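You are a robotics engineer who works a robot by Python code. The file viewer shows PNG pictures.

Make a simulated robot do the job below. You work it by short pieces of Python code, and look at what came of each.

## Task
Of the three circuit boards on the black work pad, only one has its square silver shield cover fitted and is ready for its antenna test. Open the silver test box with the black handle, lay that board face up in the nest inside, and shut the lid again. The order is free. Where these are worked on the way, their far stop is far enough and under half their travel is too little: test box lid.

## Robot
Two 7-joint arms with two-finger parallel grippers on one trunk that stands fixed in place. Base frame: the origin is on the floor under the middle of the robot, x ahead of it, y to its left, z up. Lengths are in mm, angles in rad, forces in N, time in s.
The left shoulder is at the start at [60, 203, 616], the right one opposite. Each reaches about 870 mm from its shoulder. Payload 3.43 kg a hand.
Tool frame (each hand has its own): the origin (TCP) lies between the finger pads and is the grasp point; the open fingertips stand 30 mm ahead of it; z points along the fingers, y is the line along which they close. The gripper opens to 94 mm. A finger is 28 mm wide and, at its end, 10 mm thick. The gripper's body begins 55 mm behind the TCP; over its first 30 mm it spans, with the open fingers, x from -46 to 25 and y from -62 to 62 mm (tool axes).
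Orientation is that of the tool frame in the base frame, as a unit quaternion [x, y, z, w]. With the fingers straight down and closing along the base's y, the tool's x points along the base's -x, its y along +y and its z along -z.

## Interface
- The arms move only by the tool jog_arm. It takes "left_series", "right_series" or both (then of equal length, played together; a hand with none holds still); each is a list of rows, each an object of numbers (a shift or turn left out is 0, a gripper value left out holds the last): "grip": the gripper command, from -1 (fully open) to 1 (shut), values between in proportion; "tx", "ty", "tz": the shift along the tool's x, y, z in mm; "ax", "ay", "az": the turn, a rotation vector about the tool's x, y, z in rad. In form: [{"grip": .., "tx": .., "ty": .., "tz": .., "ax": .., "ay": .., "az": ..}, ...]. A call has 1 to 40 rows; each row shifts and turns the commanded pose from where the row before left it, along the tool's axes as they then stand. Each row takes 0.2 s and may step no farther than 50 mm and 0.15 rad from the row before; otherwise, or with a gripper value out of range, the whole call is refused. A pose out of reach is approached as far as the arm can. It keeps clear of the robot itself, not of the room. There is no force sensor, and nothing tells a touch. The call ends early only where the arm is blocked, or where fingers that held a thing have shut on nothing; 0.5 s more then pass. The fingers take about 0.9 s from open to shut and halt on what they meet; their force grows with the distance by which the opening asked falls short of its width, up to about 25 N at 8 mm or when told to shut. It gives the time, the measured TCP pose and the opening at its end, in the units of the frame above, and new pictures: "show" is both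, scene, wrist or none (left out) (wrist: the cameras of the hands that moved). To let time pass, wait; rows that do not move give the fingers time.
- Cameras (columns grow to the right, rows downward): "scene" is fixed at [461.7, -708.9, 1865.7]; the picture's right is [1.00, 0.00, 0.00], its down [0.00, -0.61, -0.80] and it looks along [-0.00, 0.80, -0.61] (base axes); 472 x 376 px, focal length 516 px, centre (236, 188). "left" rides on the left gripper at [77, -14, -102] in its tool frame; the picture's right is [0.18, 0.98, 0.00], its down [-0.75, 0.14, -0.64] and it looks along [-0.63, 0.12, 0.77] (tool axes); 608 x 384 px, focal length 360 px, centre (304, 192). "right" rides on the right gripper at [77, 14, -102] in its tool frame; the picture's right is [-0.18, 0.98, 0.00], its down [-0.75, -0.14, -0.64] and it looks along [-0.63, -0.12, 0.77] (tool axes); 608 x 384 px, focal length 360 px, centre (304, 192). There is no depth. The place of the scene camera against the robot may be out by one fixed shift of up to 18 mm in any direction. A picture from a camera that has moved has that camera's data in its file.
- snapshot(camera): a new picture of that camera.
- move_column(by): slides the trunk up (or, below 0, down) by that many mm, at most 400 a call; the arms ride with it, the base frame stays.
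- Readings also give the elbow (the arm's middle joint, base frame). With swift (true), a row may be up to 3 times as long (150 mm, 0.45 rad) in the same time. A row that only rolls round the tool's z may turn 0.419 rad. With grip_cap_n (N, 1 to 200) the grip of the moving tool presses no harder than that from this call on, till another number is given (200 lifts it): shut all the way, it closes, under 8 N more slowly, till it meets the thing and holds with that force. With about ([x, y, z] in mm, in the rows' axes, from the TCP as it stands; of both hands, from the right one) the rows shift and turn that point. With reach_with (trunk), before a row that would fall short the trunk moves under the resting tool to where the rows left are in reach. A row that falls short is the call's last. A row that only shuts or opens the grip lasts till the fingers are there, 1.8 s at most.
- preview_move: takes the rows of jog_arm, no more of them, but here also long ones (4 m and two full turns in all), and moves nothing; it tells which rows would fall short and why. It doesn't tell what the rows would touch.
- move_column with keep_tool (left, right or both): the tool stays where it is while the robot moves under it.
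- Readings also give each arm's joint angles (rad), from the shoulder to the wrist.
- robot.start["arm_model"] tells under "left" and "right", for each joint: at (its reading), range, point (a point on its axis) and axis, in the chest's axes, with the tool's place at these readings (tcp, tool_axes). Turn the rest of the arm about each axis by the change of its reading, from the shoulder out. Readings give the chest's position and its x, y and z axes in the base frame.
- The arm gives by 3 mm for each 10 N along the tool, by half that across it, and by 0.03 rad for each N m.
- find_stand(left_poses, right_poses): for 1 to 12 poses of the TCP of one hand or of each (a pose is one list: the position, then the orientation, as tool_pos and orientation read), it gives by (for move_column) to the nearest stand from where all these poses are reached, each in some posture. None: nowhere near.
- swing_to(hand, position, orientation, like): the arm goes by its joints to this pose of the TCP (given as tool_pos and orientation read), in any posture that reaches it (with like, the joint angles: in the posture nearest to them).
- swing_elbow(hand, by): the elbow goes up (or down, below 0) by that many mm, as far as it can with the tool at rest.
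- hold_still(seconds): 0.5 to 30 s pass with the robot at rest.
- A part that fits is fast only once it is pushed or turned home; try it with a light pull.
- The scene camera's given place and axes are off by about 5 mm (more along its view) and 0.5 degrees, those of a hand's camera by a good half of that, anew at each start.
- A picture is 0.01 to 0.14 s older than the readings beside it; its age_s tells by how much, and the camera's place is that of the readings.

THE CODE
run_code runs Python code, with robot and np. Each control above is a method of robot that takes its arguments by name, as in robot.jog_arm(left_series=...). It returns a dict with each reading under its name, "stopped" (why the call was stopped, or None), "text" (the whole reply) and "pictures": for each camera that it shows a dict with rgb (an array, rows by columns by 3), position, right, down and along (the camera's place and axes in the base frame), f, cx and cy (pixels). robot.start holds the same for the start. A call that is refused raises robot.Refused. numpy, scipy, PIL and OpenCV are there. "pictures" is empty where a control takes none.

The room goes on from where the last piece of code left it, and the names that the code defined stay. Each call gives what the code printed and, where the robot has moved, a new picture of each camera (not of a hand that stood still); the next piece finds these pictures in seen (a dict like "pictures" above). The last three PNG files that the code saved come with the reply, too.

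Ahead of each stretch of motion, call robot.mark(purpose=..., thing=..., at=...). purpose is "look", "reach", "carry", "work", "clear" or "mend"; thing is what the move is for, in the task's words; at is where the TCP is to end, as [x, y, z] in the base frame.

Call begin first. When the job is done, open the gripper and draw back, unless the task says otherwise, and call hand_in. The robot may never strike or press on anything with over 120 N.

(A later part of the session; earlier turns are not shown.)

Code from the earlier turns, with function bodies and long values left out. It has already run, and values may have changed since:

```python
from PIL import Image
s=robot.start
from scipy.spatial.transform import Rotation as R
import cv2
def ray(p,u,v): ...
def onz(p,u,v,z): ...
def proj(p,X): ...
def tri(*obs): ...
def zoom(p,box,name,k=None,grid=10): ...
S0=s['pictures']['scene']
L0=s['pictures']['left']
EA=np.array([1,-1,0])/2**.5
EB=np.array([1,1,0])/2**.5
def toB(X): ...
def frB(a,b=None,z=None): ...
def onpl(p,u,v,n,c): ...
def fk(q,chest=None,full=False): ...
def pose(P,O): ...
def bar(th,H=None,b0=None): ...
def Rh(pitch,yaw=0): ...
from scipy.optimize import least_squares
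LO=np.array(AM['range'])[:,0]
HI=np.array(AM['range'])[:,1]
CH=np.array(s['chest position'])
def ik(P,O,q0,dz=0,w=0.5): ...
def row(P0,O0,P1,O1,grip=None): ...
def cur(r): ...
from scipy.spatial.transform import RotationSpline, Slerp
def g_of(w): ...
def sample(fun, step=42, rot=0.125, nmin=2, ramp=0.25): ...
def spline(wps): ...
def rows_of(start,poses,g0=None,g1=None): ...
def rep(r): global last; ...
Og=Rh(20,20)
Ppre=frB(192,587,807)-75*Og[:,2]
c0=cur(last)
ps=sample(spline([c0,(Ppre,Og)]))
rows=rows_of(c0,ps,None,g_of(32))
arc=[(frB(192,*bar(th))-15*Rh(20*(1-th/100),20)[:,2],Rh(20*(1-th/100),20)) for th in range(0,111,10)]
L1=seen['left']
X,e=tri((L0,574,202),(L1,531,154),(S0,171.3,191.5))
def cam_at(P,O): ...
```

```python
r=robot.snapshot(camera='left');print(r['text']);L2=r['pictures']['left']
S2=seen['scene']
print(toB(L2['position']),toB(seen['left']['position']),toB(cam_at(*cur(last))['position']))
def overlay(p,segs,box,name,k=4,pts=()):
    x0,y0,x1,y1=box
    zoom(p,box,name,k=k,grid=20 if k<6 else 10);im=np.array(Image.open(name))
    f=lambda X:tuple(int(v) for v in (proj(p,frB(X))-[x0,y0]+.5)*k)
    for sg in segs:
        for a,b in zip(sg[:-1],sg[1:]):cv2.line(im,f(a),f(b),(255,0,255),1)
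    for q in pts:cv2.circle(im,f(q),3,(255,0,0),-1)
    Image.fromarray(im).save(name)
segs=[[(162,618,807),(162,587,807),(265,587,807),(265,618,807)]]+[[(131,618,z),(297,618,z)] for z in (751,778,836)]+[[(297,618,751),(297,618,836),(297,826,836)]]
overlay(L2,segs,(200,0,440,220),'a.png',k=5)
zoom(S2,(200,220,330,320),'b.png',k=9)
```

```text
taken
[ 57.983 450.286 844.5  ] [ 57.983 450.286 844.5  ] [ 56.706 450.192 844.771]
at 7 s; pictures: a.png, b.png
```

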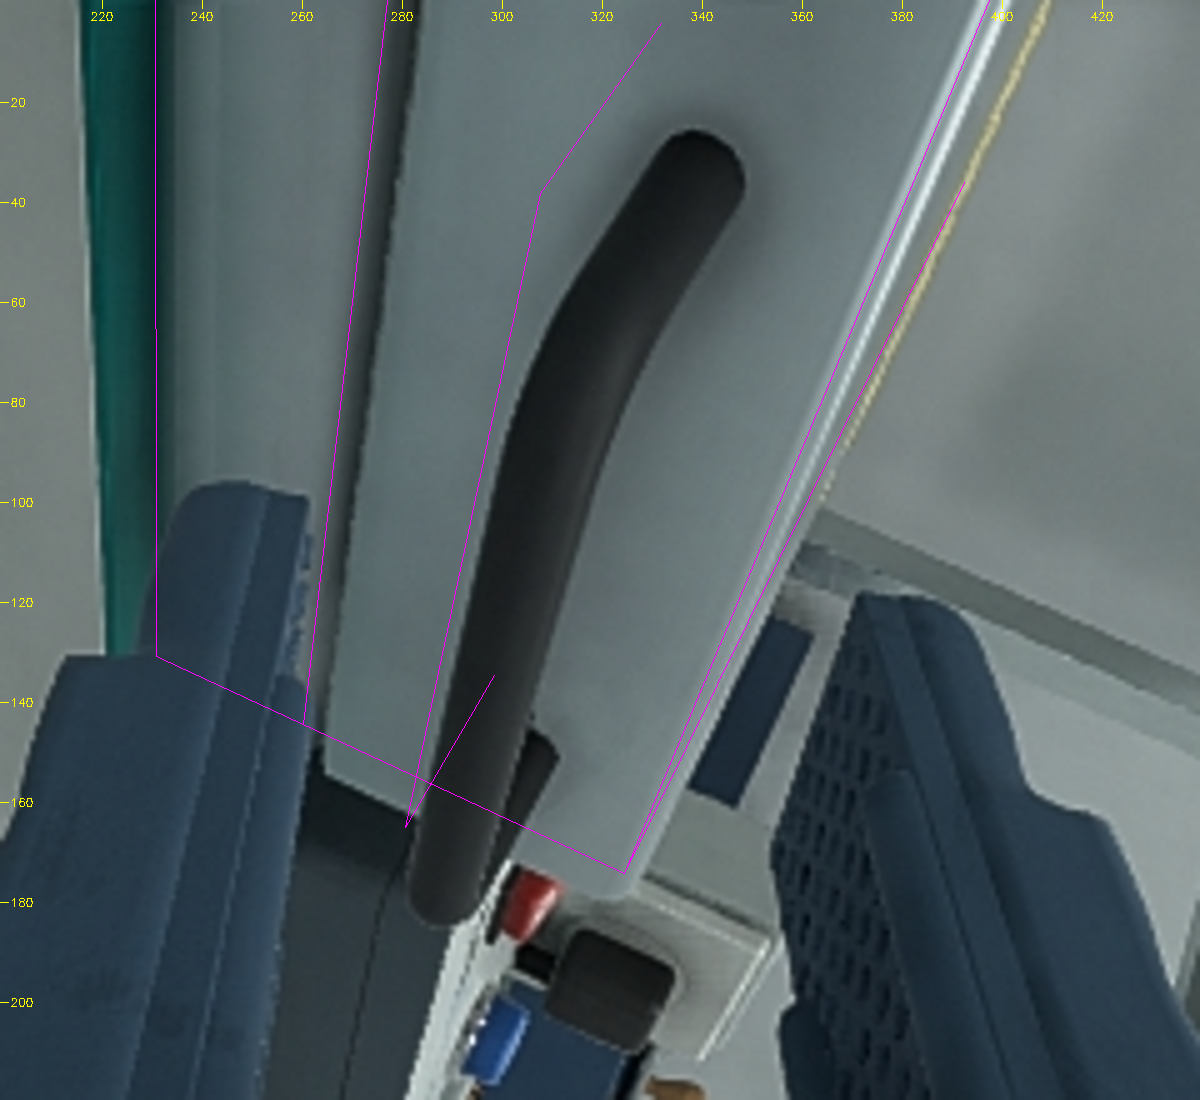

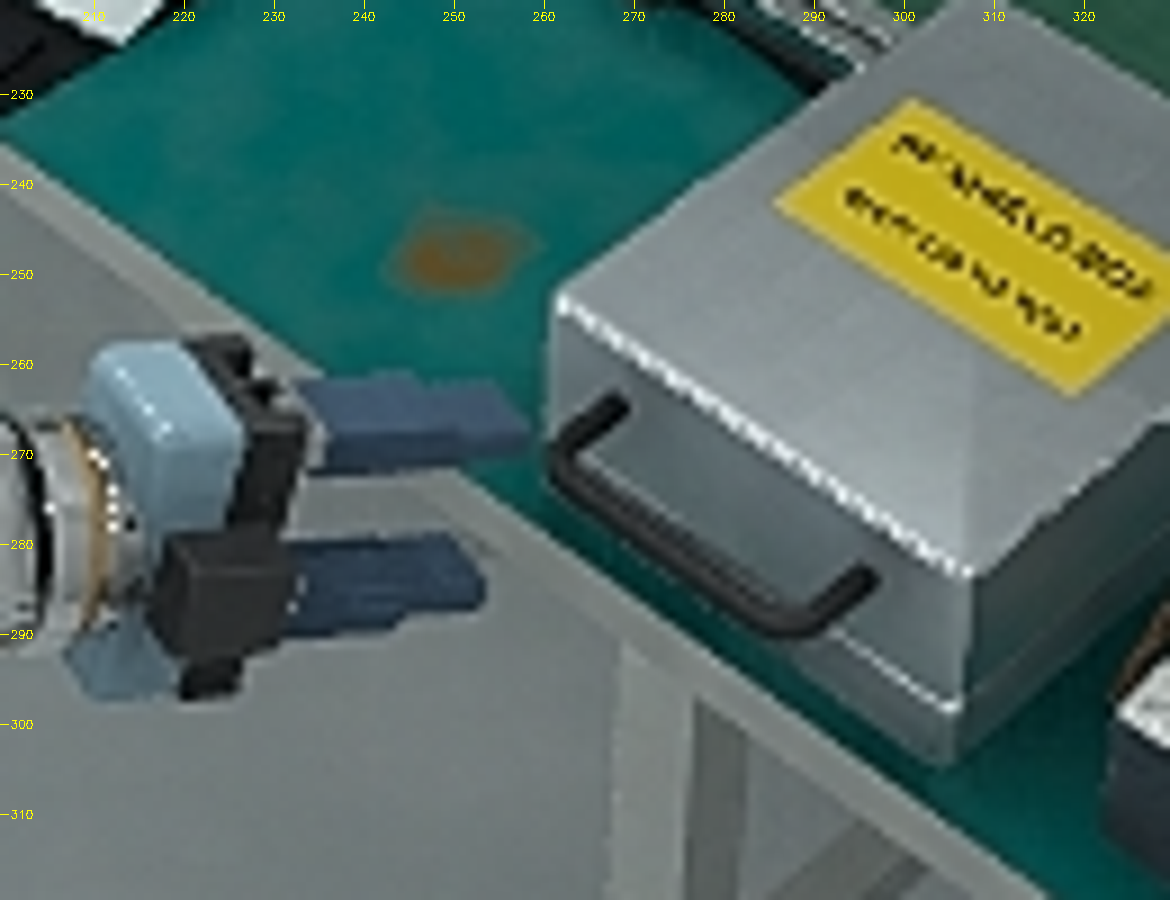

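```python
def ray(p,u,v):
    d=p['along']+p['right']*(u+.5-p['cx'])/p['f']+p['down']*(v+.5-p['cy'])/p['f']
    return np.array(p['position'],float),d/np.linalg.norm(d)
def proj(p,X):
    d=np.array(X,float)-p['position']; z=d@p['along']
    return np.array([p['cx']+p['f']*(d@p['right'])/z,p['cy']+p['f']*(d@p['down'])/z])-.5
for nm,a,b in [('rootL',(339,34),(268,264.2)),('rootR',(305,151),(295.8,283.3)),('topR',(326,179),(307.3,283.3)),('seamR',(265,154),(305.8,298.5)),('cornL',(316,66),(260.3,270.7)),('cornR',(287,183),(288,290.3))]:
    X,e=tri((L2,*a),(S0,*b));print(nm,toB(X),e)
X,e=tri((L0,574,202),(L1,531,154),(S0,171.3,191.5));print(toB(X),e)
# bar line plane from the hand camera
for b in (578,582,586,590):
    print(b,[toB(onpl(L2,*q,EB,b)) for q in [(308.3,100),(303,120),(297.7,140),(292.3,160)]])
for b in (610,614,618):
    print(b,[toB(onpl(L2,*q,EB,b)) for q in [(339,34),(305,151),(326,179),(265,154),(284,0),(401,0),(231,10),(231,100)]])
P,O=cur(last)
tips=[toB(P+O@np.array([x,y,30])) for x in (-14,14) for y in (-22,22)]
overlay(S2,[],(200,220,330,320),'b.png',k=9,pts=tips)
overlay(L2,[],(200,0,440,220),'a.png',k=5,pts=tips)
```

```text
rootL [167.382 607.956 817.94 ] [1.401558377600786, 1.4015583776006735]
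rootR [267.311 609.096 817.898] [0.8044122895780131, 0.8044122895779245]
topR [299.435 615.677 839.27 ] [0.11093480163368, 0.11093480163365209]
seamR [302.14  613.644 784.345] [1.0751073054871056, 1.075107305486937]
cornL [166.499 577.376 816.202] [0.22997908891249275, 0.22997908891244118]
cornR [267.475 577.094 817.068] [0.17947362847078596, 0.17947362847068477]
[-347.737  673.781  759.037] [0.3503166189745962, 0.28478104553976896, 0.5374703409022594]
578 [array([187.995, 578.   , 816.77 ]), array([203.092, 578.   , 816.728]), array([220.539, 578.   , 816.679]), array([240.979, 578.   , 816.56 ])]
582 [array([192.067, 582.   , 815.901]), array([207.636, 582.   , 815.858]), array([225.631, 582.   , 815.808]), array([246.711, 582.   , 815.685])]
586 [array([196.139, 586.   , 815.033]), array([212.181, 586.   , 814.988]), array([230.722, 586.   , 814.936]), array([252.442, 586.   , 814.81 ])]
590 [array([200.211, 590.   , 814.164]), array([216.726, 590.   , 814.118]), array([235.813, 590.   , 814.065]), array([258.174, 590.   , 813.935])]
610 [array([170.031, 610.   , 816.485]), array([269.487, 610.   , 817.112]), array([291.009, 610.   , 839.524]), array([295.29 , 610.   , 786.636]), array([164.994, 610.   , 785.236]), array([142.987, 610.   , 838.285]), array([182.872, 610.   , 755.937]), array([251.67 , 610.   , 755.995])]
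614 [array([172.837, 614.   , 815.783]), array([274.784, 614.   , 816.426]), array([296.845, 614.   , 839.4  ]), array([301.234, 614.   , 785.187]), array([167.675, 614.   , 783.752]), array([145.116, 614.   , 838.129]), array([186.   , 614.   , 753.719]), array([256.521, 614.   , 753.778])]
618 [array([175.643, 618.   , 815.081]), array([280.081, 618.   , 815.74 ]), array([302.681, 618.   , 839.275]), array([307.177, 618.   , 783.738]), array([170.355, 618.   , 782.268]), array([147.245, 618.   , 837.974]), array([189.128, 618.   , 751.501]), array([261.371, 618.   , 751.562])]
at 7 s; pictures: b.png, a.png
```

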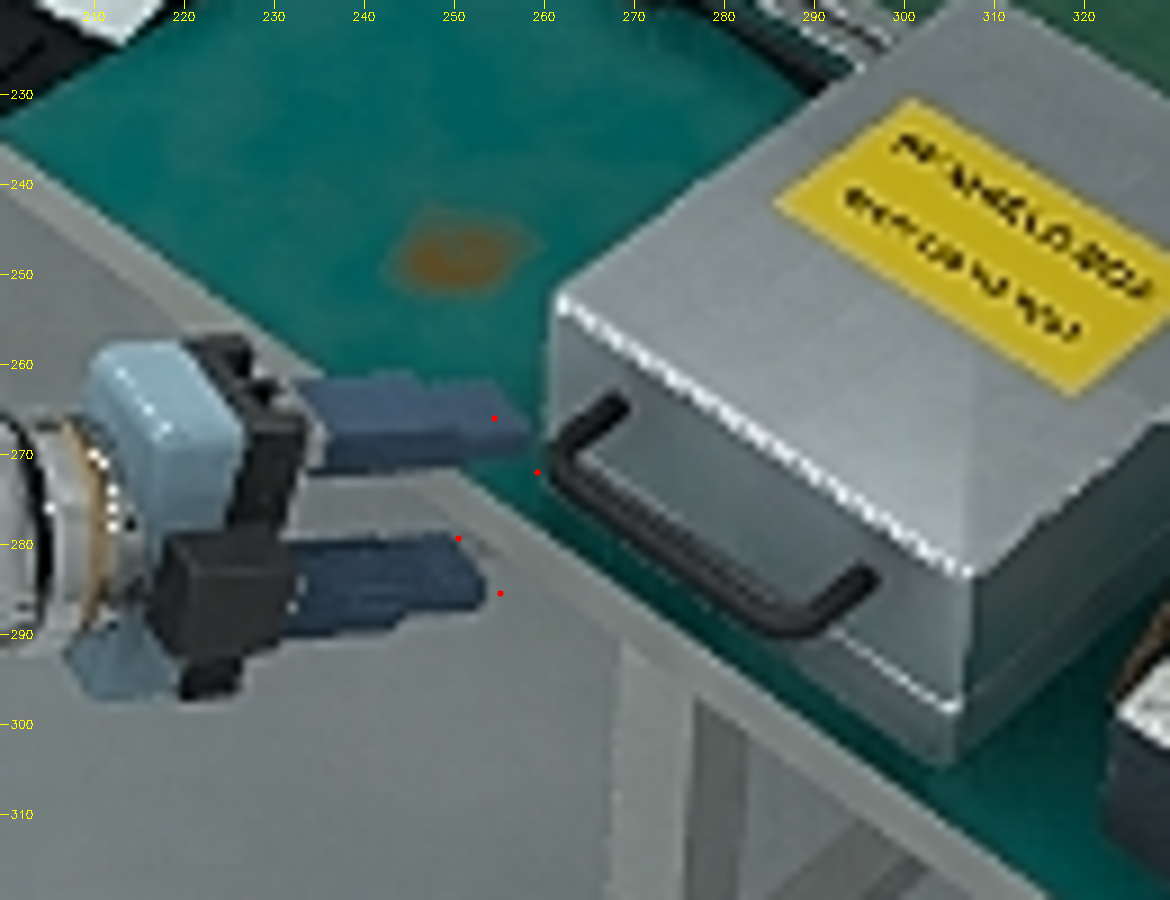

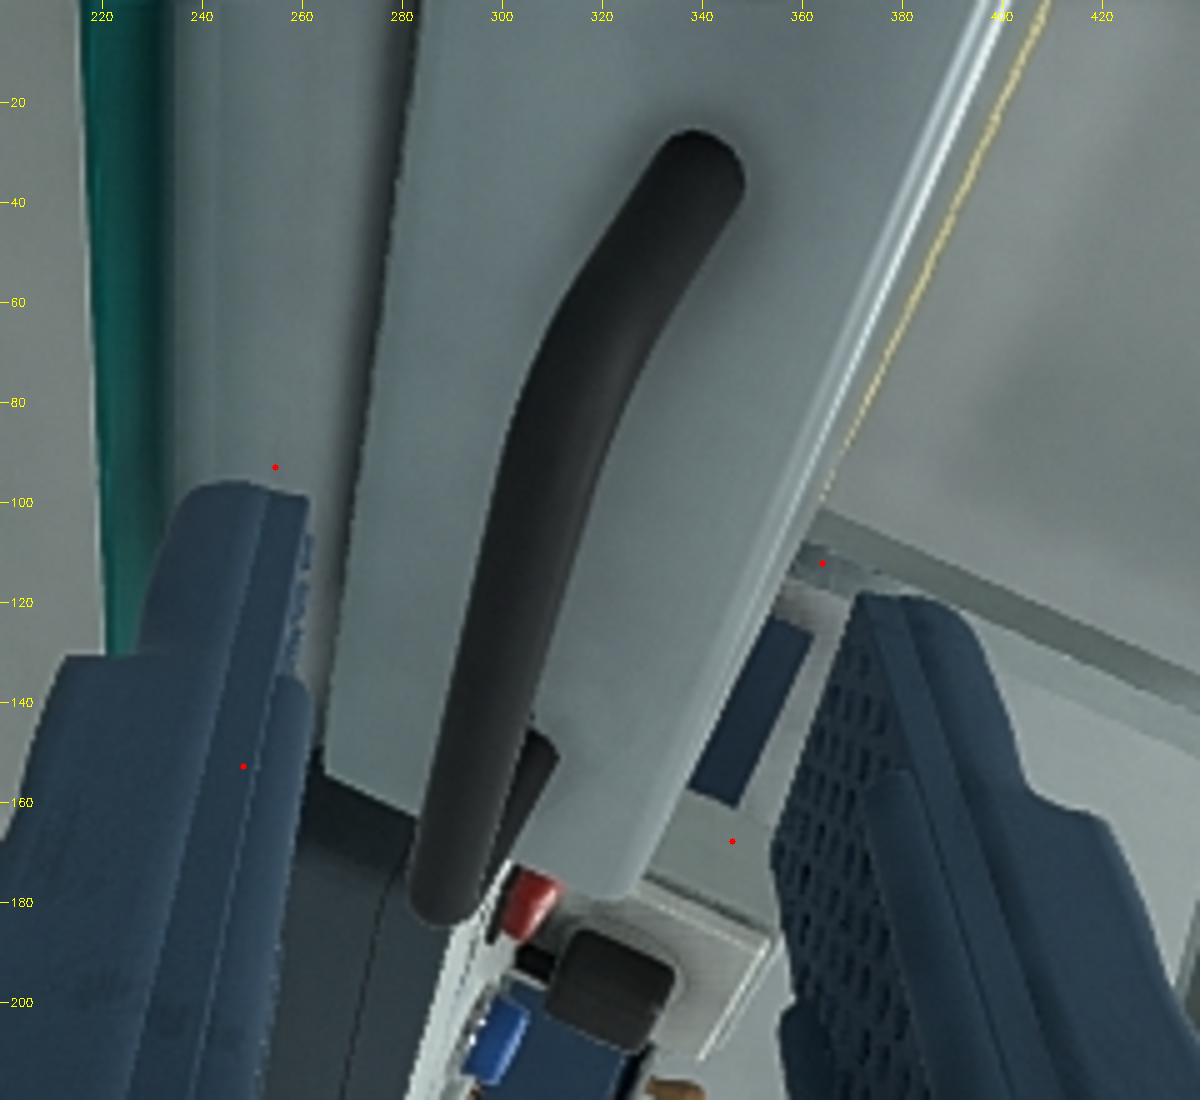

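```python
P,O=cur(last)
Cn=O.T@(L2['position']-P);Mn=O.T@np.stack([L2['right'],L2['down'],L2['along']],1);print(Cn,Mn)
P0,O0=cur(s);print(O0.T@(L0['position']-P0),O0.T@np.stack([L0['right'],L0['down'],L0['along']],1))
def pj(x,X):
    M=R.from_rotvec(x[3:6]).as_matrix()@Mn;d=M.T@(np.array(X)-Cn-x[:3]);return np.array([304,192])+359.5*d[:2]/d[2]-.5
def f(x):
    tx,tz,sx,sz,y1,y2,gap=x[6:]
    e=[pj(x,[tx,-47-gap,tz])-[198,89],pj(x,[tx,47+gap,tz])-[428,128],pj(x,[-tx,47+gap,tz])-[405.3,178],
       pj(x,[tx,-22-gap,tz])-[261,99],pj(x,[tx,22+gap,tz])-[371,118.5],pj(x,[-tx,22+gap,tz])-[354,170],
       pj(x,[sx,-y2,sz])-[127,267.5],pj(x,[sx,-y1,sz])-[229,279],pj(x,[sx,y1,sz])-[451.5,302.5],pj(x,[sx,y2,sz])-[534.5,311.5]]
    return np.r_[np.concatenate(e)/0.7,x[:3]/2.5,x[3:6]/0.005,(tx-13)/2,(tz-30)/1,gap/0.7]
sol=least_squares(f,[0,0,0,0,0,0,14,30,25,-60,22,44,0]);print(sol.x,sol.fun)
cal=sol.x[:6]
def fix(p):
    M0=np.stack([p['right'],p['down'],p['along']],1);O=M0@Mn.T
    M=O@R.from_rotvec(cal[3:]).as_matrix()@Mn
    q=dict(p);q.update(position=p['position']+O@cal[:3],right=M[:,0],down=M[:,1],along=M[:,2]);return q
for nm,a,b in [('rootL',(339,34),(268,264.2)),('rootR',(305,151),(295.8,283.3)),('topR',(326,179),(307.3,283.3)),('seamR',(265,154),(305.8,298.5)),('cornL',(316,66),(260.3,270.7)),('cornR',(287,183),(288,290.3))]:
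    X,e=tri((fix(L2),*a),(S0,*b));print(nm,toB(X),e)
print([toB(onz(S0,*q,837)) for q in [(308,217.8),(353.6,245.3),(307.5,283.7),(261,252.3)]])
print([toB(onz(S0,*q,781)) for q in [(305.8,298.7),(350,260)]])
```

```text
[  76.067  -14.324 -101.237] [[ 0.185 -0.756 -0.628]
 [ 0.983  0.142  0.118]
 [ 0.    -0.639  0.769]]
[  77.204  -14.1   -101.846] [[ 0.184 -0.753 -0.632]
 [ 0.983  0.141  0.119]
 [-0.001 -0.643  0.766]]
[  2.371  -3.57   -1.655  -0.002   0.001   0.004  13.429  30.265  23.797
 -63.255  21.304  38.896   0.611] [-0.795 -0.117  0.404 -0.26   0.046 -0.318  0.77   1.027  0.06  -0.468
 -0.663  0.006 -0.108 -0.129  0.2   -0.645  0.106  0.411 -0.208  0.441
  0.948 -1.428 -0.662 -0.41   0.271  0.702  0.214  0.265  0.873]
rootL [166.167 609.49  814.966] [2.088338862196113, 2.088338862196155]
rootR [266.588 610.017 815.058] [1.8683537551862515, 1.8683537551861022]
topR [298.905 616.462 836.654] [0.971365082592963, 0.971365082593017]
seamR [301.333 614.582 781.181] [0.09327309264720063, 0.09327309264706225]
cornL [165.368 578.647 813.195] [0.6148637129841847, 0.6148637129842993]
cornR [266.76  577.762 814.204] [1.0241047934284286, 1.0241047934281298]
[array([131.928, 826.66 , 837.   ]), array([300.347, 824.808, 837.   ]), array([299.61 , 616.576, 837.   ]), array([132.815, 615.411, 837.   ])]
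[array([301.628, 614.279, 781.   ]), array([300.285, 820.102, 781.   ])]
at 7 s; pictures: none, as the robot has not moved
```

```python
Cn=O0.T@(L0['position']-P0);Mn=O0.T@np.stack([L0['right'],L0['down'],L0['along']],1);Mn=R.from_matrix(Mn).as_matrix()
sol=least_squares(f,[0,0,0,0,0,0,14,30,25,-60,22,44,0]);cal=sol.x[:6];print(cal)
def pose_cam(p):
    O=R.from_matrix(np.stack([p['right'],p['down'],p['along']],1)@Mn.T).as_matrix();return p['position']-O@Cn,O
def now():return pose_cam(robot.snapshot(camera='left')['pictures']['left'])
for nm,a,b in [('cornL',(316,66),(260.3,270.7)),('cornR',(287,183),(288,290.3))]:
    X,e=tri((fix(L2),*a),(S0,*b));print(nm,toB(X),e)
bar0=np.array([578.5,813.5]);H=np.array([826,781.]);aG=197;DEP=13
def lidpose(th,pit=None):
    if pit is None:pit=20*(1-min(th,100)/100)
    O=Rh(pit,20);return frB(aG,*bar(th))-DEP*O[:,2],O
c0=now();print(toB(c0[0]))
G=lidpose(0)
ps=sample(spline([c0,G]),step=25)
rows=rows_of(c0,ps,None,g_of(30))
robot.mark(purpose='reach',thing='black handle of the test box lid',at=[float(v) for v in G[0]])
rep(robot.jog_arm(left_series=rows+[dict(grip=1)],grip_cap_n=14))
cmd=G;print(toB(G[0]),toB(now()[0]))
```

```text
[ 2.011 -3.903 -0.966 -0.     0.002  0.003]
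cornL [165.365 578.644 812.763] [0.9133567740612937, 0.9133567740614125]
cornR [266.63  577.878 813.66 ] [1.2620602549809514, 1.262060254980522]
[165.197 520.496 834.134]
stopped None t 9.8 TCP(bench) [191.697 565.615 818.4  ] z [ 0.345  0.88  -0.326] y [-0.004  0.348  0.937] w 9.8 q [1.41, -0.354, 1.473, 2.241, -2.054, 0.497, 0.834] elbow [ -89.732  198.343 1039.1  ] trunk [-249.0, 1.0]
[192.554 567.021 817.678] [192.284 565.896 816.203]
at 10 s; pictures: scene, left
```

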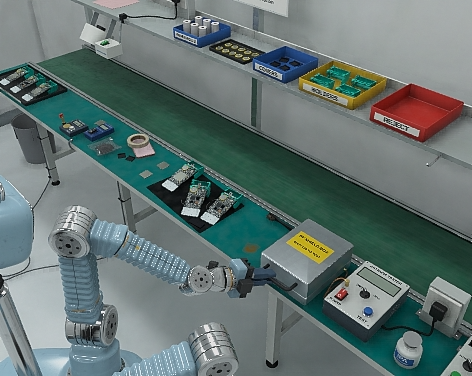

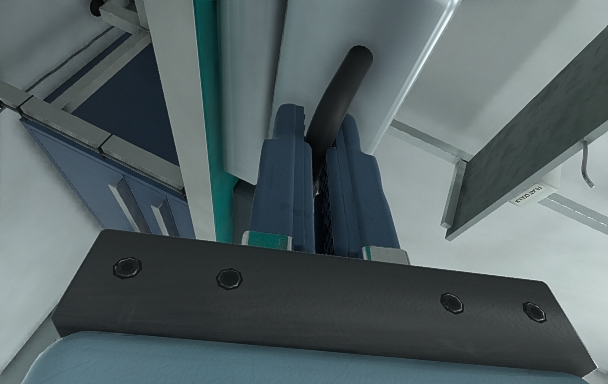

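```python
L3=seen['left']
X,e=tri((fix(L2),339,34),(fix(L3),361,56));print(toB(X),e)
ps=sample(lambda u:lidpose(50*u),step=24)
rows=rows_of(cmd,ps)
pv=robot.preview_move(left_series=rows)['text'];print(len(rows),pv)
if pv.startswith('every'):
    robot.mark(purpose='work',thing='test box lid (open it)',at=[float(v) for v in ps[-1][0]])
    rep(robot.jog_arm(left_series=rows));cmd=ps[-1];print(toB(cmd[0]),toB(now()[0]))
    S4=robot.snapshot(camera='scene')['pictures']['scene']
    def lidsegs(th,Hh=None):
        f=lambda a,b,z:(a,*bar(th,Hh,np.array([b,z],float)))
        return [[f(131,615,837),f(301,615,837),f(301,825,837),f(131,825,837),f(131,615,837)],[f(131,615,837),f(131,615,781),f(301,615,781),f(301,825,781),f(301,825,837)],[f(301,615,781),f(301,615,837)],[f(166,615,813.5),f(166,578.5,813.5),f(266,578.5,813.5),f(266,615,813.5)],[(131,825,781),(131,615,781),(301,615,781),(301,825,781)]]
    overlay(S4,lidsegs(50),(240,160,380,315),'a.png',k=7)
```

```text
[169.617 611.191 812.231] [0.11222454921658694, 0.11222454921640732]
12 every row is in reach
stopped None t 12.6 TCP(bench) [192.616 676.277 995.3  ] z [ 0.345  0.924 -0.165] y [0.007 0.173 0.985] w 9.8 q [1.726, -0.354, 1.559, 1.646, -1.398, 0.269, -0.068] elbow [ -69.226  228.183 1034.   ] trunk [-249.0, 1.0]
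[192.554 679.776 993.608] [192.734 677.4   994.075]
at 13 s; pictures: scene, left, a.png
```

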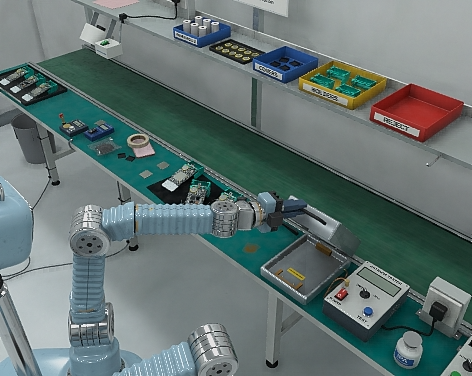

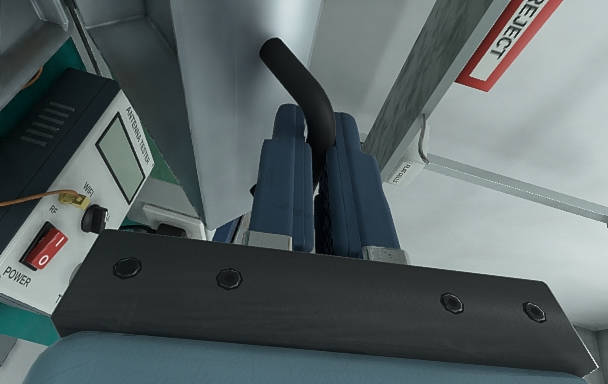

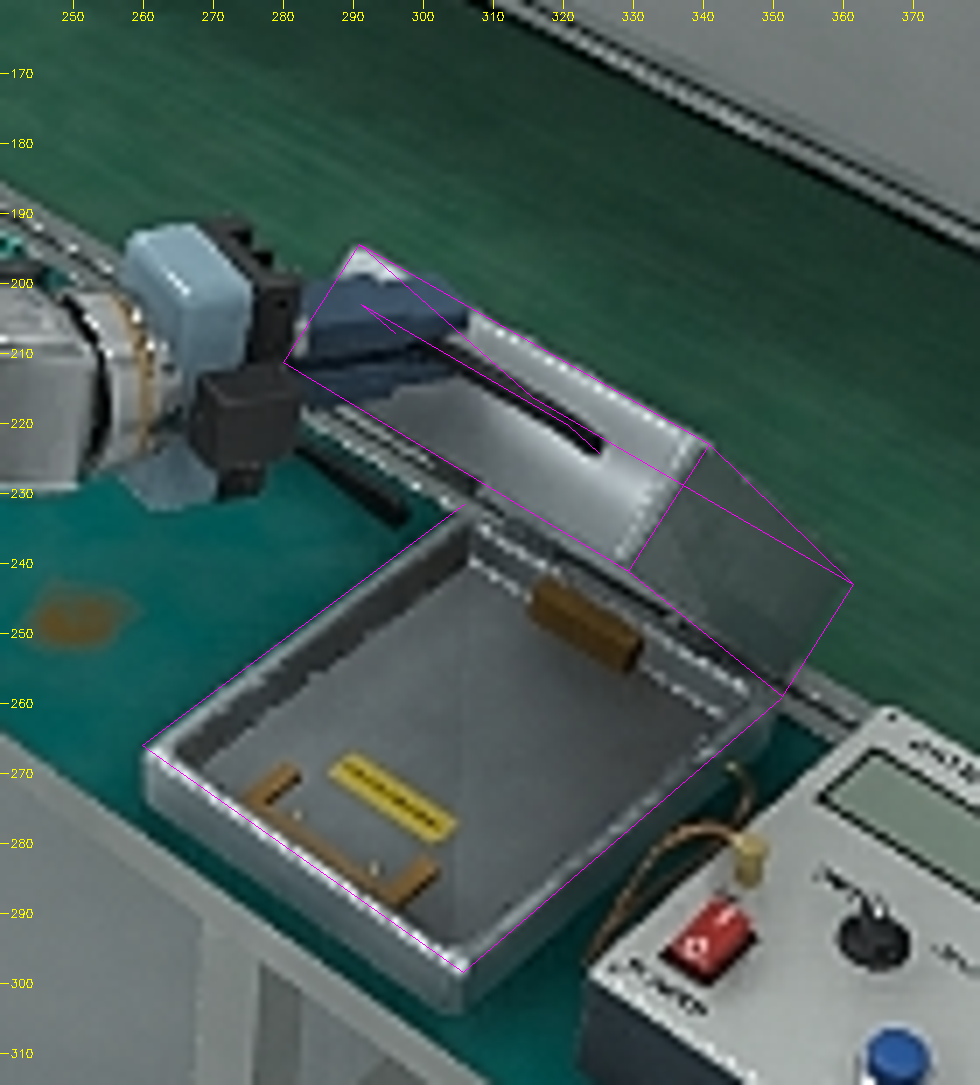

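```python
L4=seen['left']
X,e=tri((fix(L4),429,163),(S4,427,164));print('shelf hook',toB(X),e)
X,e=tri((fix(L4),488,91),(S4,421,141));print('bin corner',toB(X),e)
print('root pred',proj(fix(L4),frB(167.5,*bar(50,None,np.array([612,813.])))))
ps=sample(lambda u:lidpose(50+44*u),step=22)
rows=rows_of(cmd,ps)
pv=robot.preview_move(left_series=rows)['text'];print(len(rows),pv)
if pv.startswith('every') and toB(X)[1]>960:
    robot.mark(purpose='work',thing='test box lid (open it)',at=[float(v) for v in ps[-1][0]])
    rep(robot.jog_arm(left_series=rows));cmd=ps[-1];print(toB(cmd[0]),toB(now()[0]))
    S5=robot.snapshot(camera='scene')['pictures']['scene']
    overlay(S5,lidsegs(94),(250,150,400,315),'a.png',k=7)
```

```text
shelf hook [ 416.822  898.566 1138.188] [2.720146655577209, 2.7201466555770026]
bin corner [ 353.581  963.066 1162.112] [9.961981470493084, 9.961981470493184]
root pred [270.001  39.918]
12 left hand would fall short: row 6, 7, 8, 9, 10, 11 (row 6: joint 1 at its end (1 is at the shoulder); short by 7.0 mm and 0.0 rad; another posture of the arm reaches the last pose; with reach_with the robot looks for a place from which the rows are in reach)
at 13 s; pictures: scene
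```

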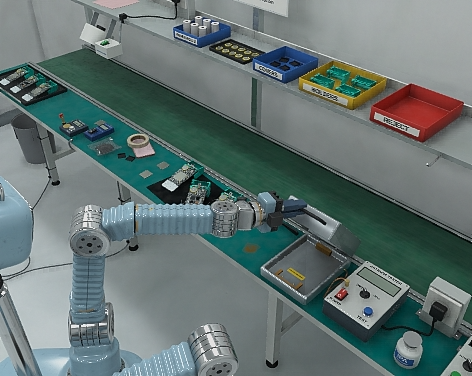

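```python
print(last['chest position'],last['chest axes'])
qc=np.array(last['left_joint angles']);DZ=78
def jac(q):
    p,o=fk(q);J=np.zeros((6,7))
    for i in range(7):
        d=q.copy();d[i]+=1e-5;p2,o2=fk(d);J[:3,i]=(p2-p)/1e-5;J[3:,i]=200*R.from_matrix(o2@o.T).as_rotvec()/1e-5
    return J
def selfmotion(q0,sgn,n=40,st=0.12):
    P,O=fk(q0,CH+[0,0,DZ]);q=q0.copy();prev=None;out=[]
    for k in range(n):
        v=np.linalg.svd(jac(q))[2][-1]
        if prev is None:v=v*np.sign(v[0])*sgn
        elif v@prev<0:v=-v
        prev=v;q,e=ik(P,O,q+st*v,DZ)
        if np.any(q<LO+.01) or np.any(q>HI-.01):break
        out.append(q.copy())
    return out
for sg in (1,-1):
    for q in selfmotion(qc,sg,60)[::3]:
        el=fk(q,CH+[0,0,DZ],True)[2][3];print(sg,q,el.round(),toB(el).round())
for n in (2,3,4,5,6,8):
    ps=[lidpose(50+44*k/n) for k in range(1,n+1)]
    print(n,robot.preview_move(left_series=rows_of(cmd,ps))['text'][:150])
```

```text
[1.1, -1.3, 692.2] [[1.0, 0.0, -0.001], [0.0, 1.0, 0.0008], [0.001, -0.0008, 1.0]]
1 [ 1.73  -0.398  1.518  1.646 -1.317  0.223 -0.109] [ 117.  195. 1035.] [ -55.  220. 1035.]
1 [ 1.747 -0.482  1.449  1.646 -1.051  0.138 -0.3  ] [ 123.  169. 1032.] [ -33.  207. 1032.]
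1 [ 1.759 -0.524  1.417  1.646 -0.784  0.102 -0.531] [ 126.  157. 1030.] [ -22.  201. 1030.]
1 [ 1.767 -0.55   1.398  1.646 -0.519  0.085 -0.772] [ 129.  150. 1028.] [ -15.  197. 1028.]
1 [ 1.774 -0.57   1.384  1.646 -0.257  0.077 -1.017] [ 131.  144. 1027.] [  -9.  195. 1027.]
1 [ 1.78  -0.587  1.372  1.646  0.005  0.074 -1.263] [ 133.  139. 1026.] [  -5.  193. 1026.]
1 [ 1.786 -0.604  1.36   1.646  0.267  0.077 -1.509] [ 135.  135. 1024.] [   0.  191. 1024.]
1 [ 1.794 -0.623  1.346  1.646  0.529  0.085 -1.754] [ 137.  129. 1023.] [   6.  189. 1023.]
1 [ 1.804 -0.649  1.327  1.646  0.794  0.103 -1.995] [ 141.  122. 1020.] [  13.  186. 1020.]
1 [ 1.822 -0.691  1.298  1.646  1.062  0.14  -2.226] [ 146.  111. 1016.] [  25.  182. 1016.]
1 [ 1.861 -0.774  1.239  1.646  1.329  0.228 -2.414] [ 159.   90. 1005.] [  49.  176. 1005.]
1 [ 1.942 -0.924  1.131  1.646  1.549  0.4   -2.488] [186.  57. 981.] [ 92. 172. 981.]
1 [ 2.053 -1.094  0.995  1.646  1.707  0.608 -2.464] [224.  29. 944.] [138. 179. 944.]
1 [ 2.183 -1.251  0.847  1.646  1.84   0.816 -2.399] [265.  17. 901.] [175. 199. 901.]
-1 [ 1.728 -0.303  1.612  1.646 -1.469  0.323 -0.043] [ 112.  223. 1035.] [ -79.  237. 1035.]
-1 [ 1.82  -0.167  1.84   1.646 -1.608  0.471 -0.03 ] [ 110.  265. 1030.] [-110.  265. 1030.]
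-1 [ 2.023 -0.103  2.111  1.646 -1.663  0.545 -0.04 ] [ 111.  286. 1025.] [-123.  281. 1025.]
2 left hand would fall short: row 1, 2 (row 1: joint 1 at its end (1 is at the shoulder); short by 7.0 mm and 0.0 rad; another posture of the arm reache
3 left hand would fall short: row 2, 3 (row 2: joint 1 at its end (1 is at the shoulder); short by 39.0 mm and 0.017 rad; another posture of the arm rea
4 left hand would fall short: row 2, 3, 4 (row 2: joint 1 at its end (1 is at the shoulder); short by 8.0 mm and 0.0 rad; another posture of the arm rea
5 left hand would fall short: row 3, 4, 5 (row 3: joint 1 at its end (1 is at the shoulder); short by 25.0 mm and 0.017 rad; another posture of the arm 
6 left hand would fall short: row 3, 4, 5, 6 (row 3: joint 1 at its end (1 is at the shoulder); short by 7.0 mm and 0.0 rad; another posture of the arm 
8 left hand would fall short: row 4, 5, 6, 7, 8 (row 4: joint 1 at its end (1 is at the shoulder); short by 8.0 mm and 0.0 rad; another posture of the a
at 13 s; pictures: scene
```

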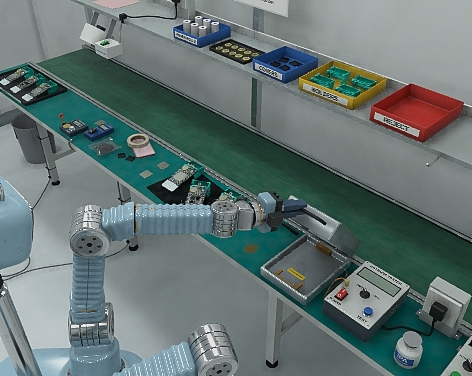

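```python
def lp(th,yaw=20,pit=None):
    if pit is None:pit=20*(1-min(th,100)/100)
    O=Rh(pit,yaw);return frB(aG,*bar(th))-DEP*O[:,2],O
def sing_miss(P,O):
    # how far the wrist is from being reachable with joint 2 = 0
    w=P-205*O[:,2]
    def f(x):
        q=qc.copy();q[0]=1.6;q[1]=0;q[2]=x[0];q[3]=x[1];return fk(q,CH+[0.6,-.7,77],True)[2][5]-w
    r=least_squares(f,[1.6,1.6]);return -np.sign(r.fun[0])*np.linalg.norm(r.fun)
for th in (50,47,44,40):
    print(th,[(y,round(float(sing_miss(*lp(th,y,8))),1)) for y in (20,25,30,35,40,45)])
import time
t0=time.time()
for th1 in (50,44,38,30):
  for y1 in (20,32,42):
    a=sample(lambda u:lp(50+(th1-50)*u,20+(y1-20)*u),step=25) if (th1,y1)!=(50,20) else []
    b=sample(lambda u:lp(th1+(96-th1)*u,y1+(20-y1)*u),step=28)
    print(th1,y1,len(a),len(b),robot.preview_move(left_series=rows_of(cmd,a+b))['text'][:130])
print(time.time()-t0)
```

```text
50 [(20, 21.4), (25, 11.7), (30, 4.3), (35, -0.7), (40, -3.1), (45, -2.8)]
47 [(20, 15.2), (25, 5.1), (30, -2.7), (35, -8.1), (40, -10.8), (45, -10.9)]
44 [(20, 9.6), (25, -0.8), (30, -9.0), (35, -14.8), (40, -17.9), (45, -18.3)]
40 [(20, 3.3), (25, -7.6), (30, -16.3), (35, -22.5), (40, -26.2), (45, -27.1)]
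50 20 0 10 left hand would fall short: row 5, 6, 7, 8, 9, 10 (row 5: joint 1 at its end (1 is at the shoulder); short by 12.0 mm and 0.017 ra
50 32 3 10 left hand would fall short: row 8, 9, 10, 11, 12, 13 (row 8: joint 1 at its end (1 is at the shoulder); short by 6.0 mm and 0.0 ra
50 42 5 10 every row is in reach
44 20 2 11 left hand would fall short: row 8, 9, 10, 11, 12, 13 (row 8: joint 1 at its end (1 is at the shoulder); short by 14.0 mm and 0.017
44 32 3 11 every row is in reach
44 42 5 11 every row is in reach
38 20 3 12 left hand would fall short: row 10, 11, 12, 13, 14, 15 (row 10: joint 1 at its end (1 is at the shoulder); short by 14.0 mm and 0.
38 32 3 12 every row is in reach
38 42 5 12 every row is in reach
30 20 5 14 every row is in reach
30 32 5 14 every row is in reach
30 42 5 14 every row is in reach
5.448240280151367
at 13 s; pictures: scene
```

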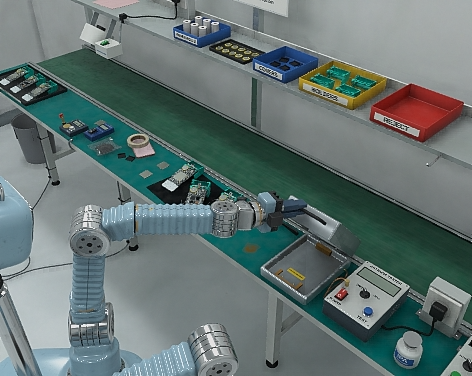

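```python
def plan(th1,y1):
    a=sample(lambda u:lp(50+(th1-50)*u,20+(y1-20)*u),step=25)
    b=sample(lambda u:lp(th1+(95-th1)*u,y1+(22-y1)*u),step=24)
    return a+b
ok={}
for th1 in (50,49):
    for y1 in (34,37,40,42):
        ok[th1,y1]=robot.preview_move(left_series=rows_of(cmd,plan(th1,y1)))['text'].startswith('every')
print(ok)
if ok[50,40] and ok[50,42]:
    ps=plan(50,41);rows=rows_of(cmd,ps)
    if robot.preview_move(left_series=rows)['text'].startswith('every'):
        robot.mark(purpose='work',thing='test box lid (open it)',at=[float(v) for v in ps[-1][0]])
        rep(robot.jog_arm(left_series=rows));cmd=ps[-1];print(toB(cmd[0]),toB(now()[0]));print(last['text'])
        S5=robot.snapshot(camera='scene')['pictures']['scene']
        overlay(S5,lidsegs(95),(250,150,400,315),'a.png',k=7)
```

```text
{(50, 34): False, (50, 37): True, (50, 40): True, (50, 42): True, (49, 34): False, (49, 37): True, (49, 40): True, (49, 42): True}
stopped None t 16.0 TCP(bench) [ 192.121  865.711 1031.8  ] z [ 0.378  0.926 -0.013] y [0.008 0.01  1.   ] w 9.9 q [0.557, 0.646, 1.005, 0.827, -1.861, 0.552, -0.714] elbow [-79.479 458.347 909.4  ] trunk [-249.0, 1.0]
[ 192.13   867.896 1024.936] [ 192.431  865.331 1030.904]
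time: 16.0
left_tool_pos: [748.0, 476.3, 1031.8]
left_orientation: [0.395, 0.592, 0.586, 0.388]
left_grip_width: 9.9
left_joint angles: [0.557, 0.646, 1.005, 0.827, -1.861, 0.552, -0.714]
left_elbow: [267.9, 380.3, 909.4]
right_tool_pos: [424.5, -203.7, 935.0]
right_orientation: [0.0, 1.0, -0.001, -0.001]
right_grip_width: 94.0
right_joint angles: [-0.372, 0.148, 0.035, 1.264, -0.34, 1.857, 0.33]
right_elbow: [140.6, -289.3, 1020.0]
left joints allow a turn about the tool's z of: [2.269, -4.189]
trunk travel left (down, up): [-249.0, 1.0]
chest position: [1.5, -1.0, 692.5]
chest axes: [[1.0, 0.0, -0.0015], [0.0, 1.0, 0.0005], [0.0015, -0.0005, 1.0]]
at 16 s; pictures: scene, left, a.png
```

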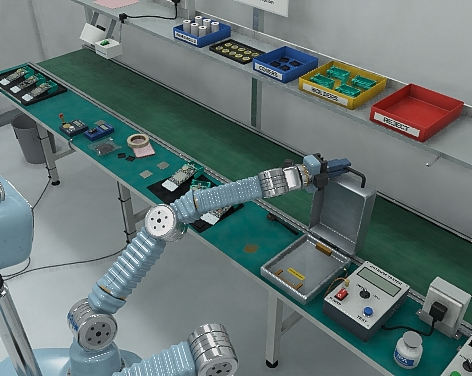

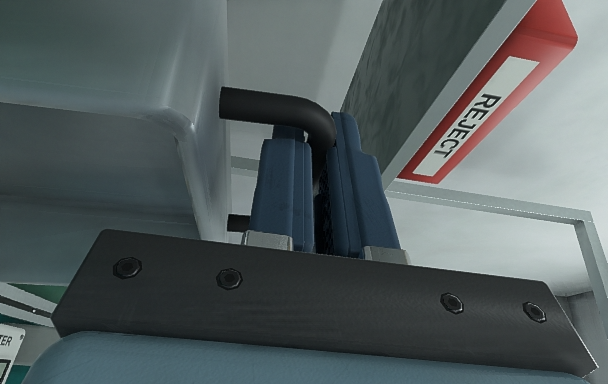

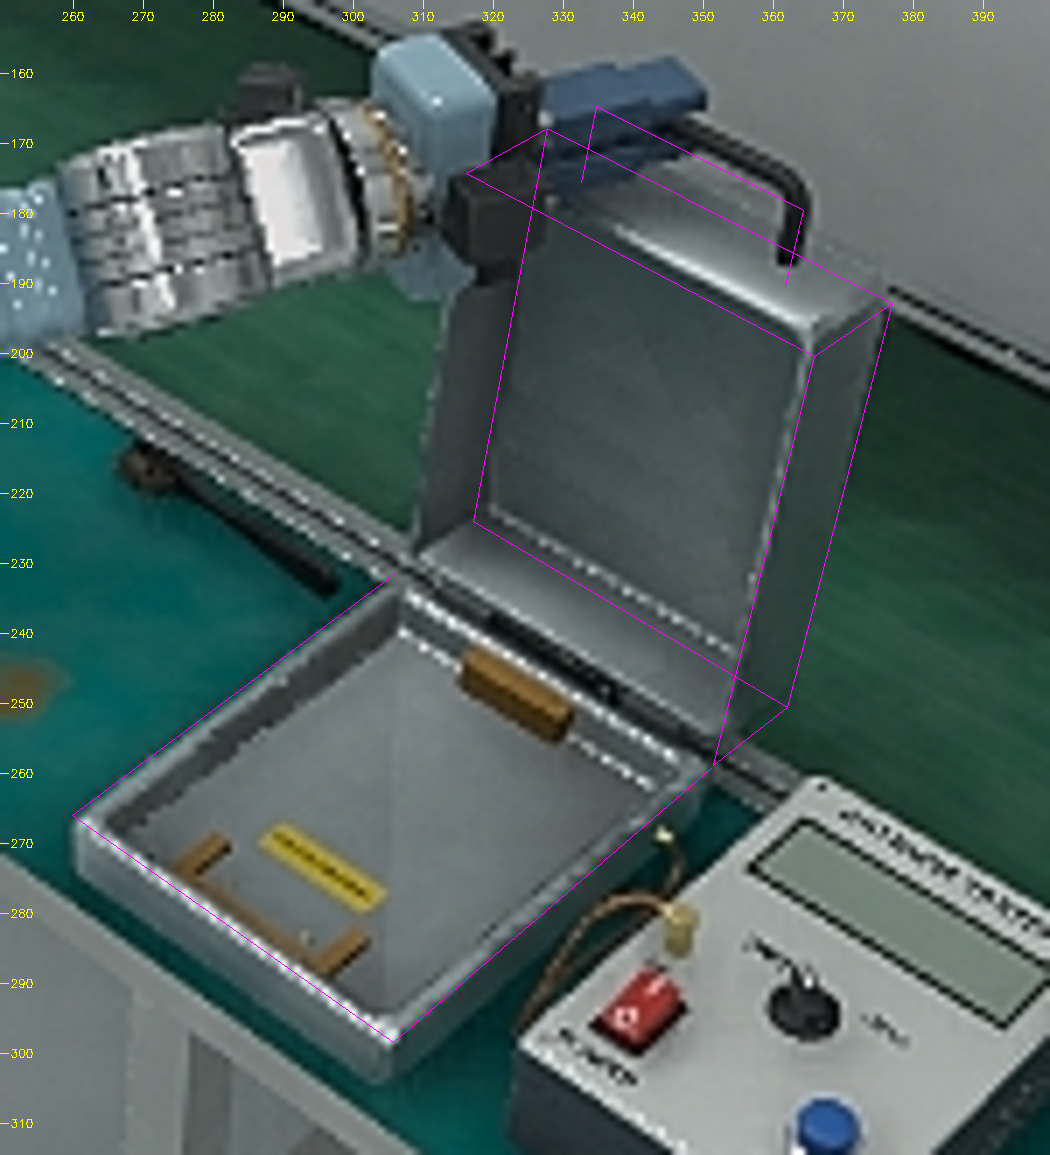

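```python
L5=seen['left']
roots=[]
for p,q in [(L2,(339,34)),(L3,(361,56)),(L4,(271,49)),(L5,(221.5,103))]:
    roots.append(toB(onpl(fix(p),*q,EA,168.5)));print(roots[-1])
print('right root',toB(onpl(fix(L5),228,223,EA,268.5)),'post',[toB(onpl(fix(L5),*q,EA,168.5)) for q in [(240,105),(290,111)]])
r0=roots[1][1:];Rr=[roots[2][1:],roots[3][1:]]
def f2(x):
    return np.r_[bar(x[2],x[:2],r0)-Rr[0],bar(x[3],x[:2],r0)-Rr[1],bar(x[3],x[:2],np.array([578.5,812.5]))[1]-1030.7,(x[1]-782)/4]
so=least_squares(f2,[828,782,50,94]);print(so.x,so.fun)
zoom(L5,(150,60,400,260),'b.png',k=5)
def lidsegs(th,Hh=None):
    f=lambda a,b,z:(a,*bar(th,Hh,np.array([b,z],float)))
    return [[f(133,613,837),f(301,613,837),f(301,823,837),f(133,823,837),f(133,613,837)],[f(133,613,837),f(133,613,781),f(301,613,781),f(301,823,781),f(301,823,837)],[f(301,613,781),f(301,613,837)],[f(133,613,781),f(133,823,781),f(301,823,781)],[f(167.5,613,812.5),f(167.5,578.5,812.5),f(267.5,578.5,812.5),f(267.5,613,812.5)],[(133,823,781),(133,613,781),(301,613,781),(301,823,781)]]
overlay(S5,lidsegs(so.x[3],so.x[:2]),(250,150,400,315),'a.png',k=7)
```

```text
[168.5   609.774 812.539]
[168.5   609.528 812.337]
[168.5   709.773 966.895]
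[168.5   874.032 997.401]
right root [268.5   875.138 997.102] post [array([ 168.5  ,  874.474, 1003.001]), array([ 168.5  ,  875.465, 1018.579])]
[830.469 779.387  48.749  92.754] [-0.211  0.327 -0.036  1.089 -1.225 -0.653]
at 16 s; pictures: b.png, a.png
```

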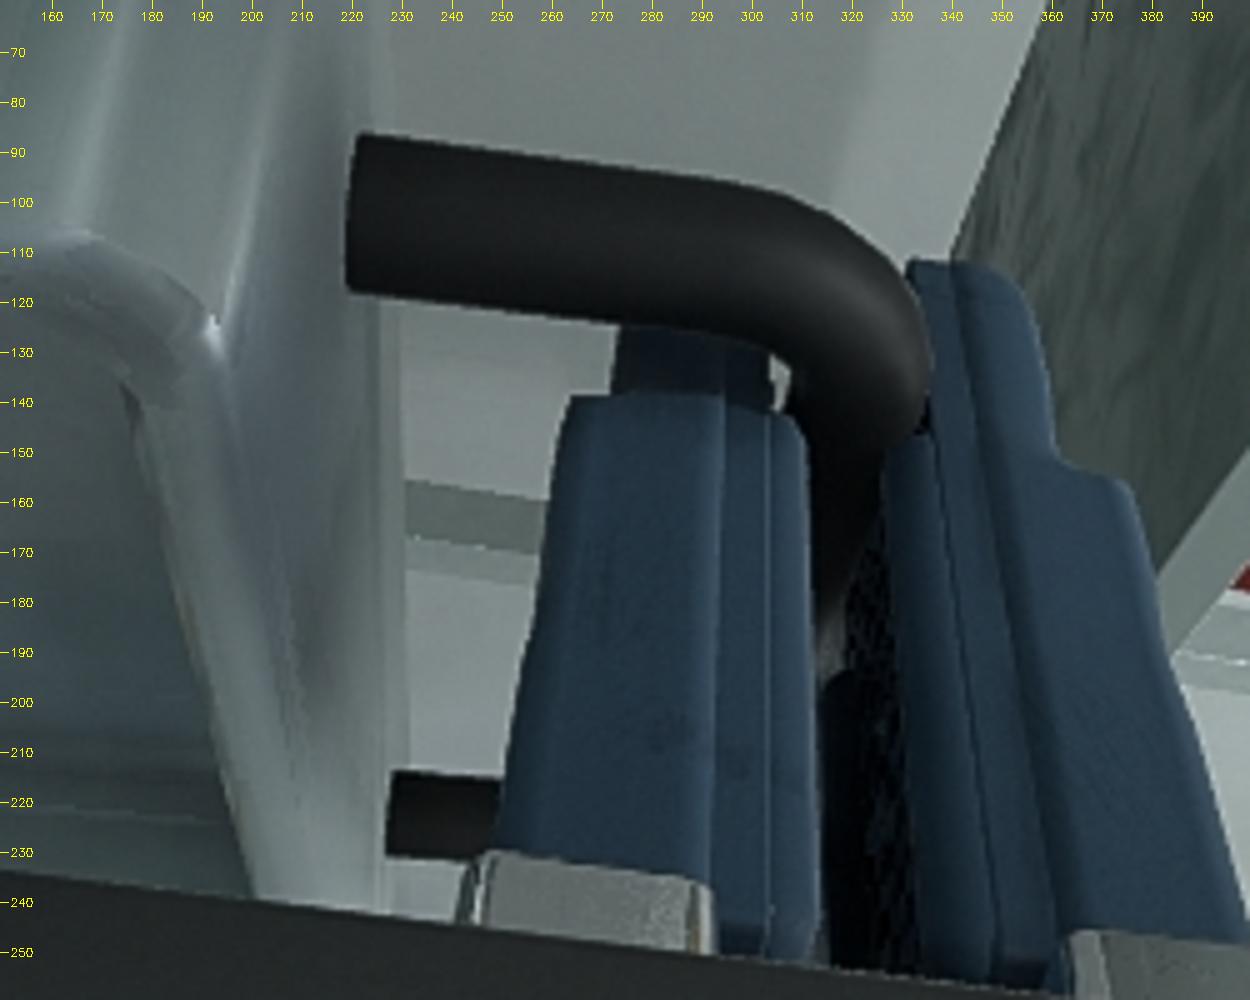

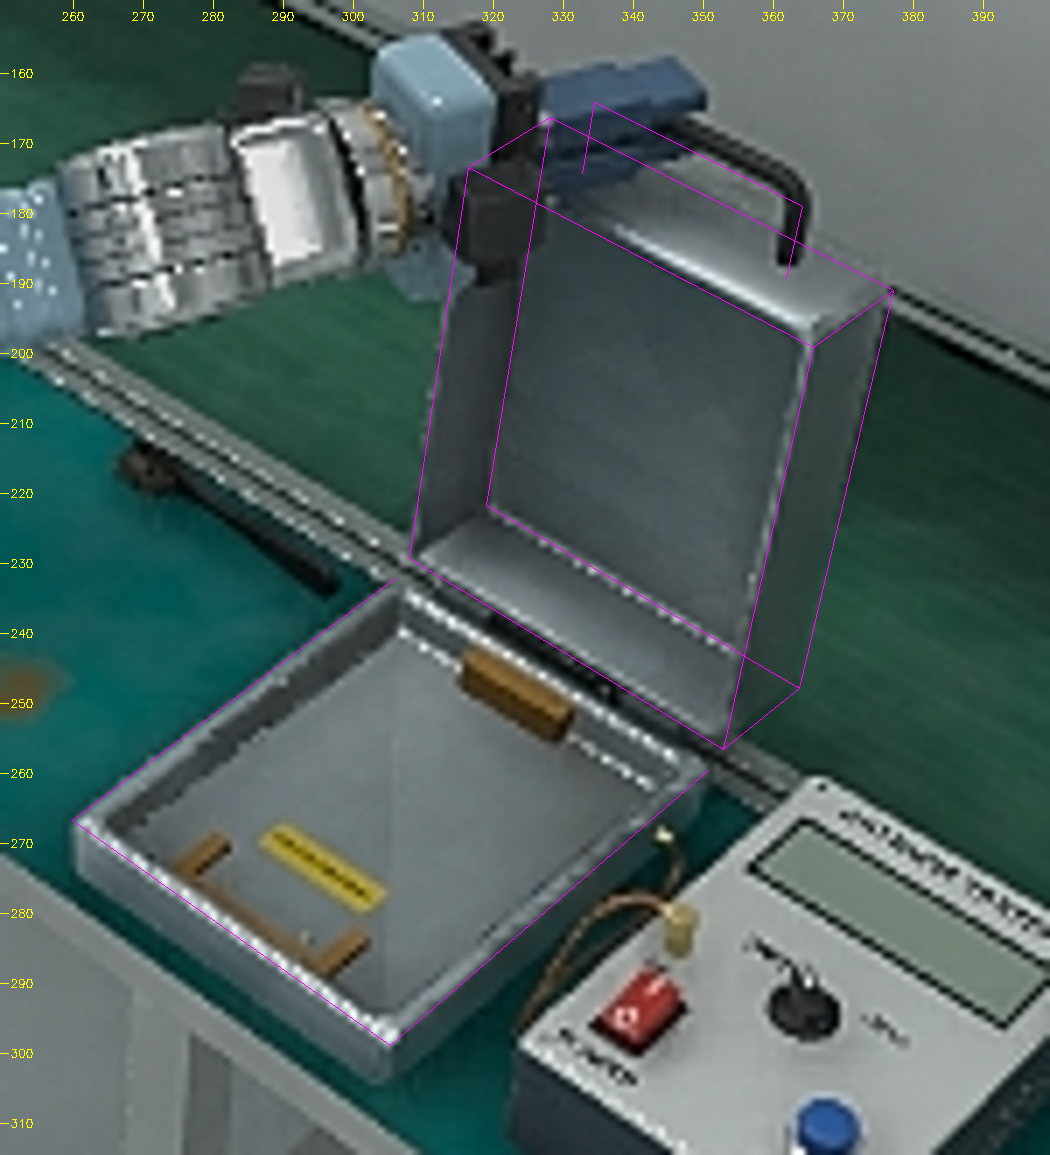

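```python
H=np.array([830.5,780.3]);bar0=np.array([578.5,812.5]);DEP=12
ps=[lp(th,22,0) for th in (94.5,97.5,100,101)]
rows=rows_of(cmd,ps);print(rows[0])
pv=robot.preview_move(left_series=rows)['text'];print(pv)
print(robot.preview_move(left_series=rows_of(cmd,ps+[lp(th,22,-(th-101)/2) for th in (103,105,107,109,111,113)]))['text'])
if pv.startswith('every'):
    robot.mark(purpose='work',thing='test box lid (open it)',at=[float(v) for v in ps[-1][0]])
    rep(robot.jog_arm(left_series=rows));cmd=ps[-1];print(toB(cmd[0]),toB(now()[0]))
    L6=robot.snapshot(camera='left')['pictures']['left']
    print([(th,proj(fix(L6),frB(168.5,*bar(th,None,r0))).round()) for th in (93,95,97,99,100,101)])
    zoom(L6,(150,60,400,260),'b.png',k=5)
```

```text
{'tx': 0.8810145738657479, 'ty': 4.118652555359944, 'tz': 3.180587589443455, 'ax': -0.01618241103352271, 'ay': -2.697089832063072e-17, 'az': 0.00653811845478738}
every row is in reach
left hand would fall short: row 8, 9, 10 (row 8: the arm is stretched; short by 7.0 mm and 0.017 rad; no clear posture reaches the last pose from here; with reach_with the robot looks for a place from which the rows are in reach)
stopped None t 17.1 TCP(bench) [ 191.979  894.985 1024.5  ] z [ 0.379  0.925 -0.002] y [ 0.009 -0.001  1.   ] w 9.8 q [0.466, 0.764, 1.018, 0.586, -1.765, 0.511, -0.962] elbow [-47.588 468.175 883.3  ] trunk [-249.0, 1.0]
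[ 192.505  899.066 1021.526] [ 192.973  896.394 1024.164]
[(93, array([233., 197.])), (95, array([231., 171.])), (97, array([229., 148.])), (99, array([225., 126.])), (100, array([224., 116.])), (101, array([221., 106.]))]
at 17 s; pictures: scene, left, b.png
```

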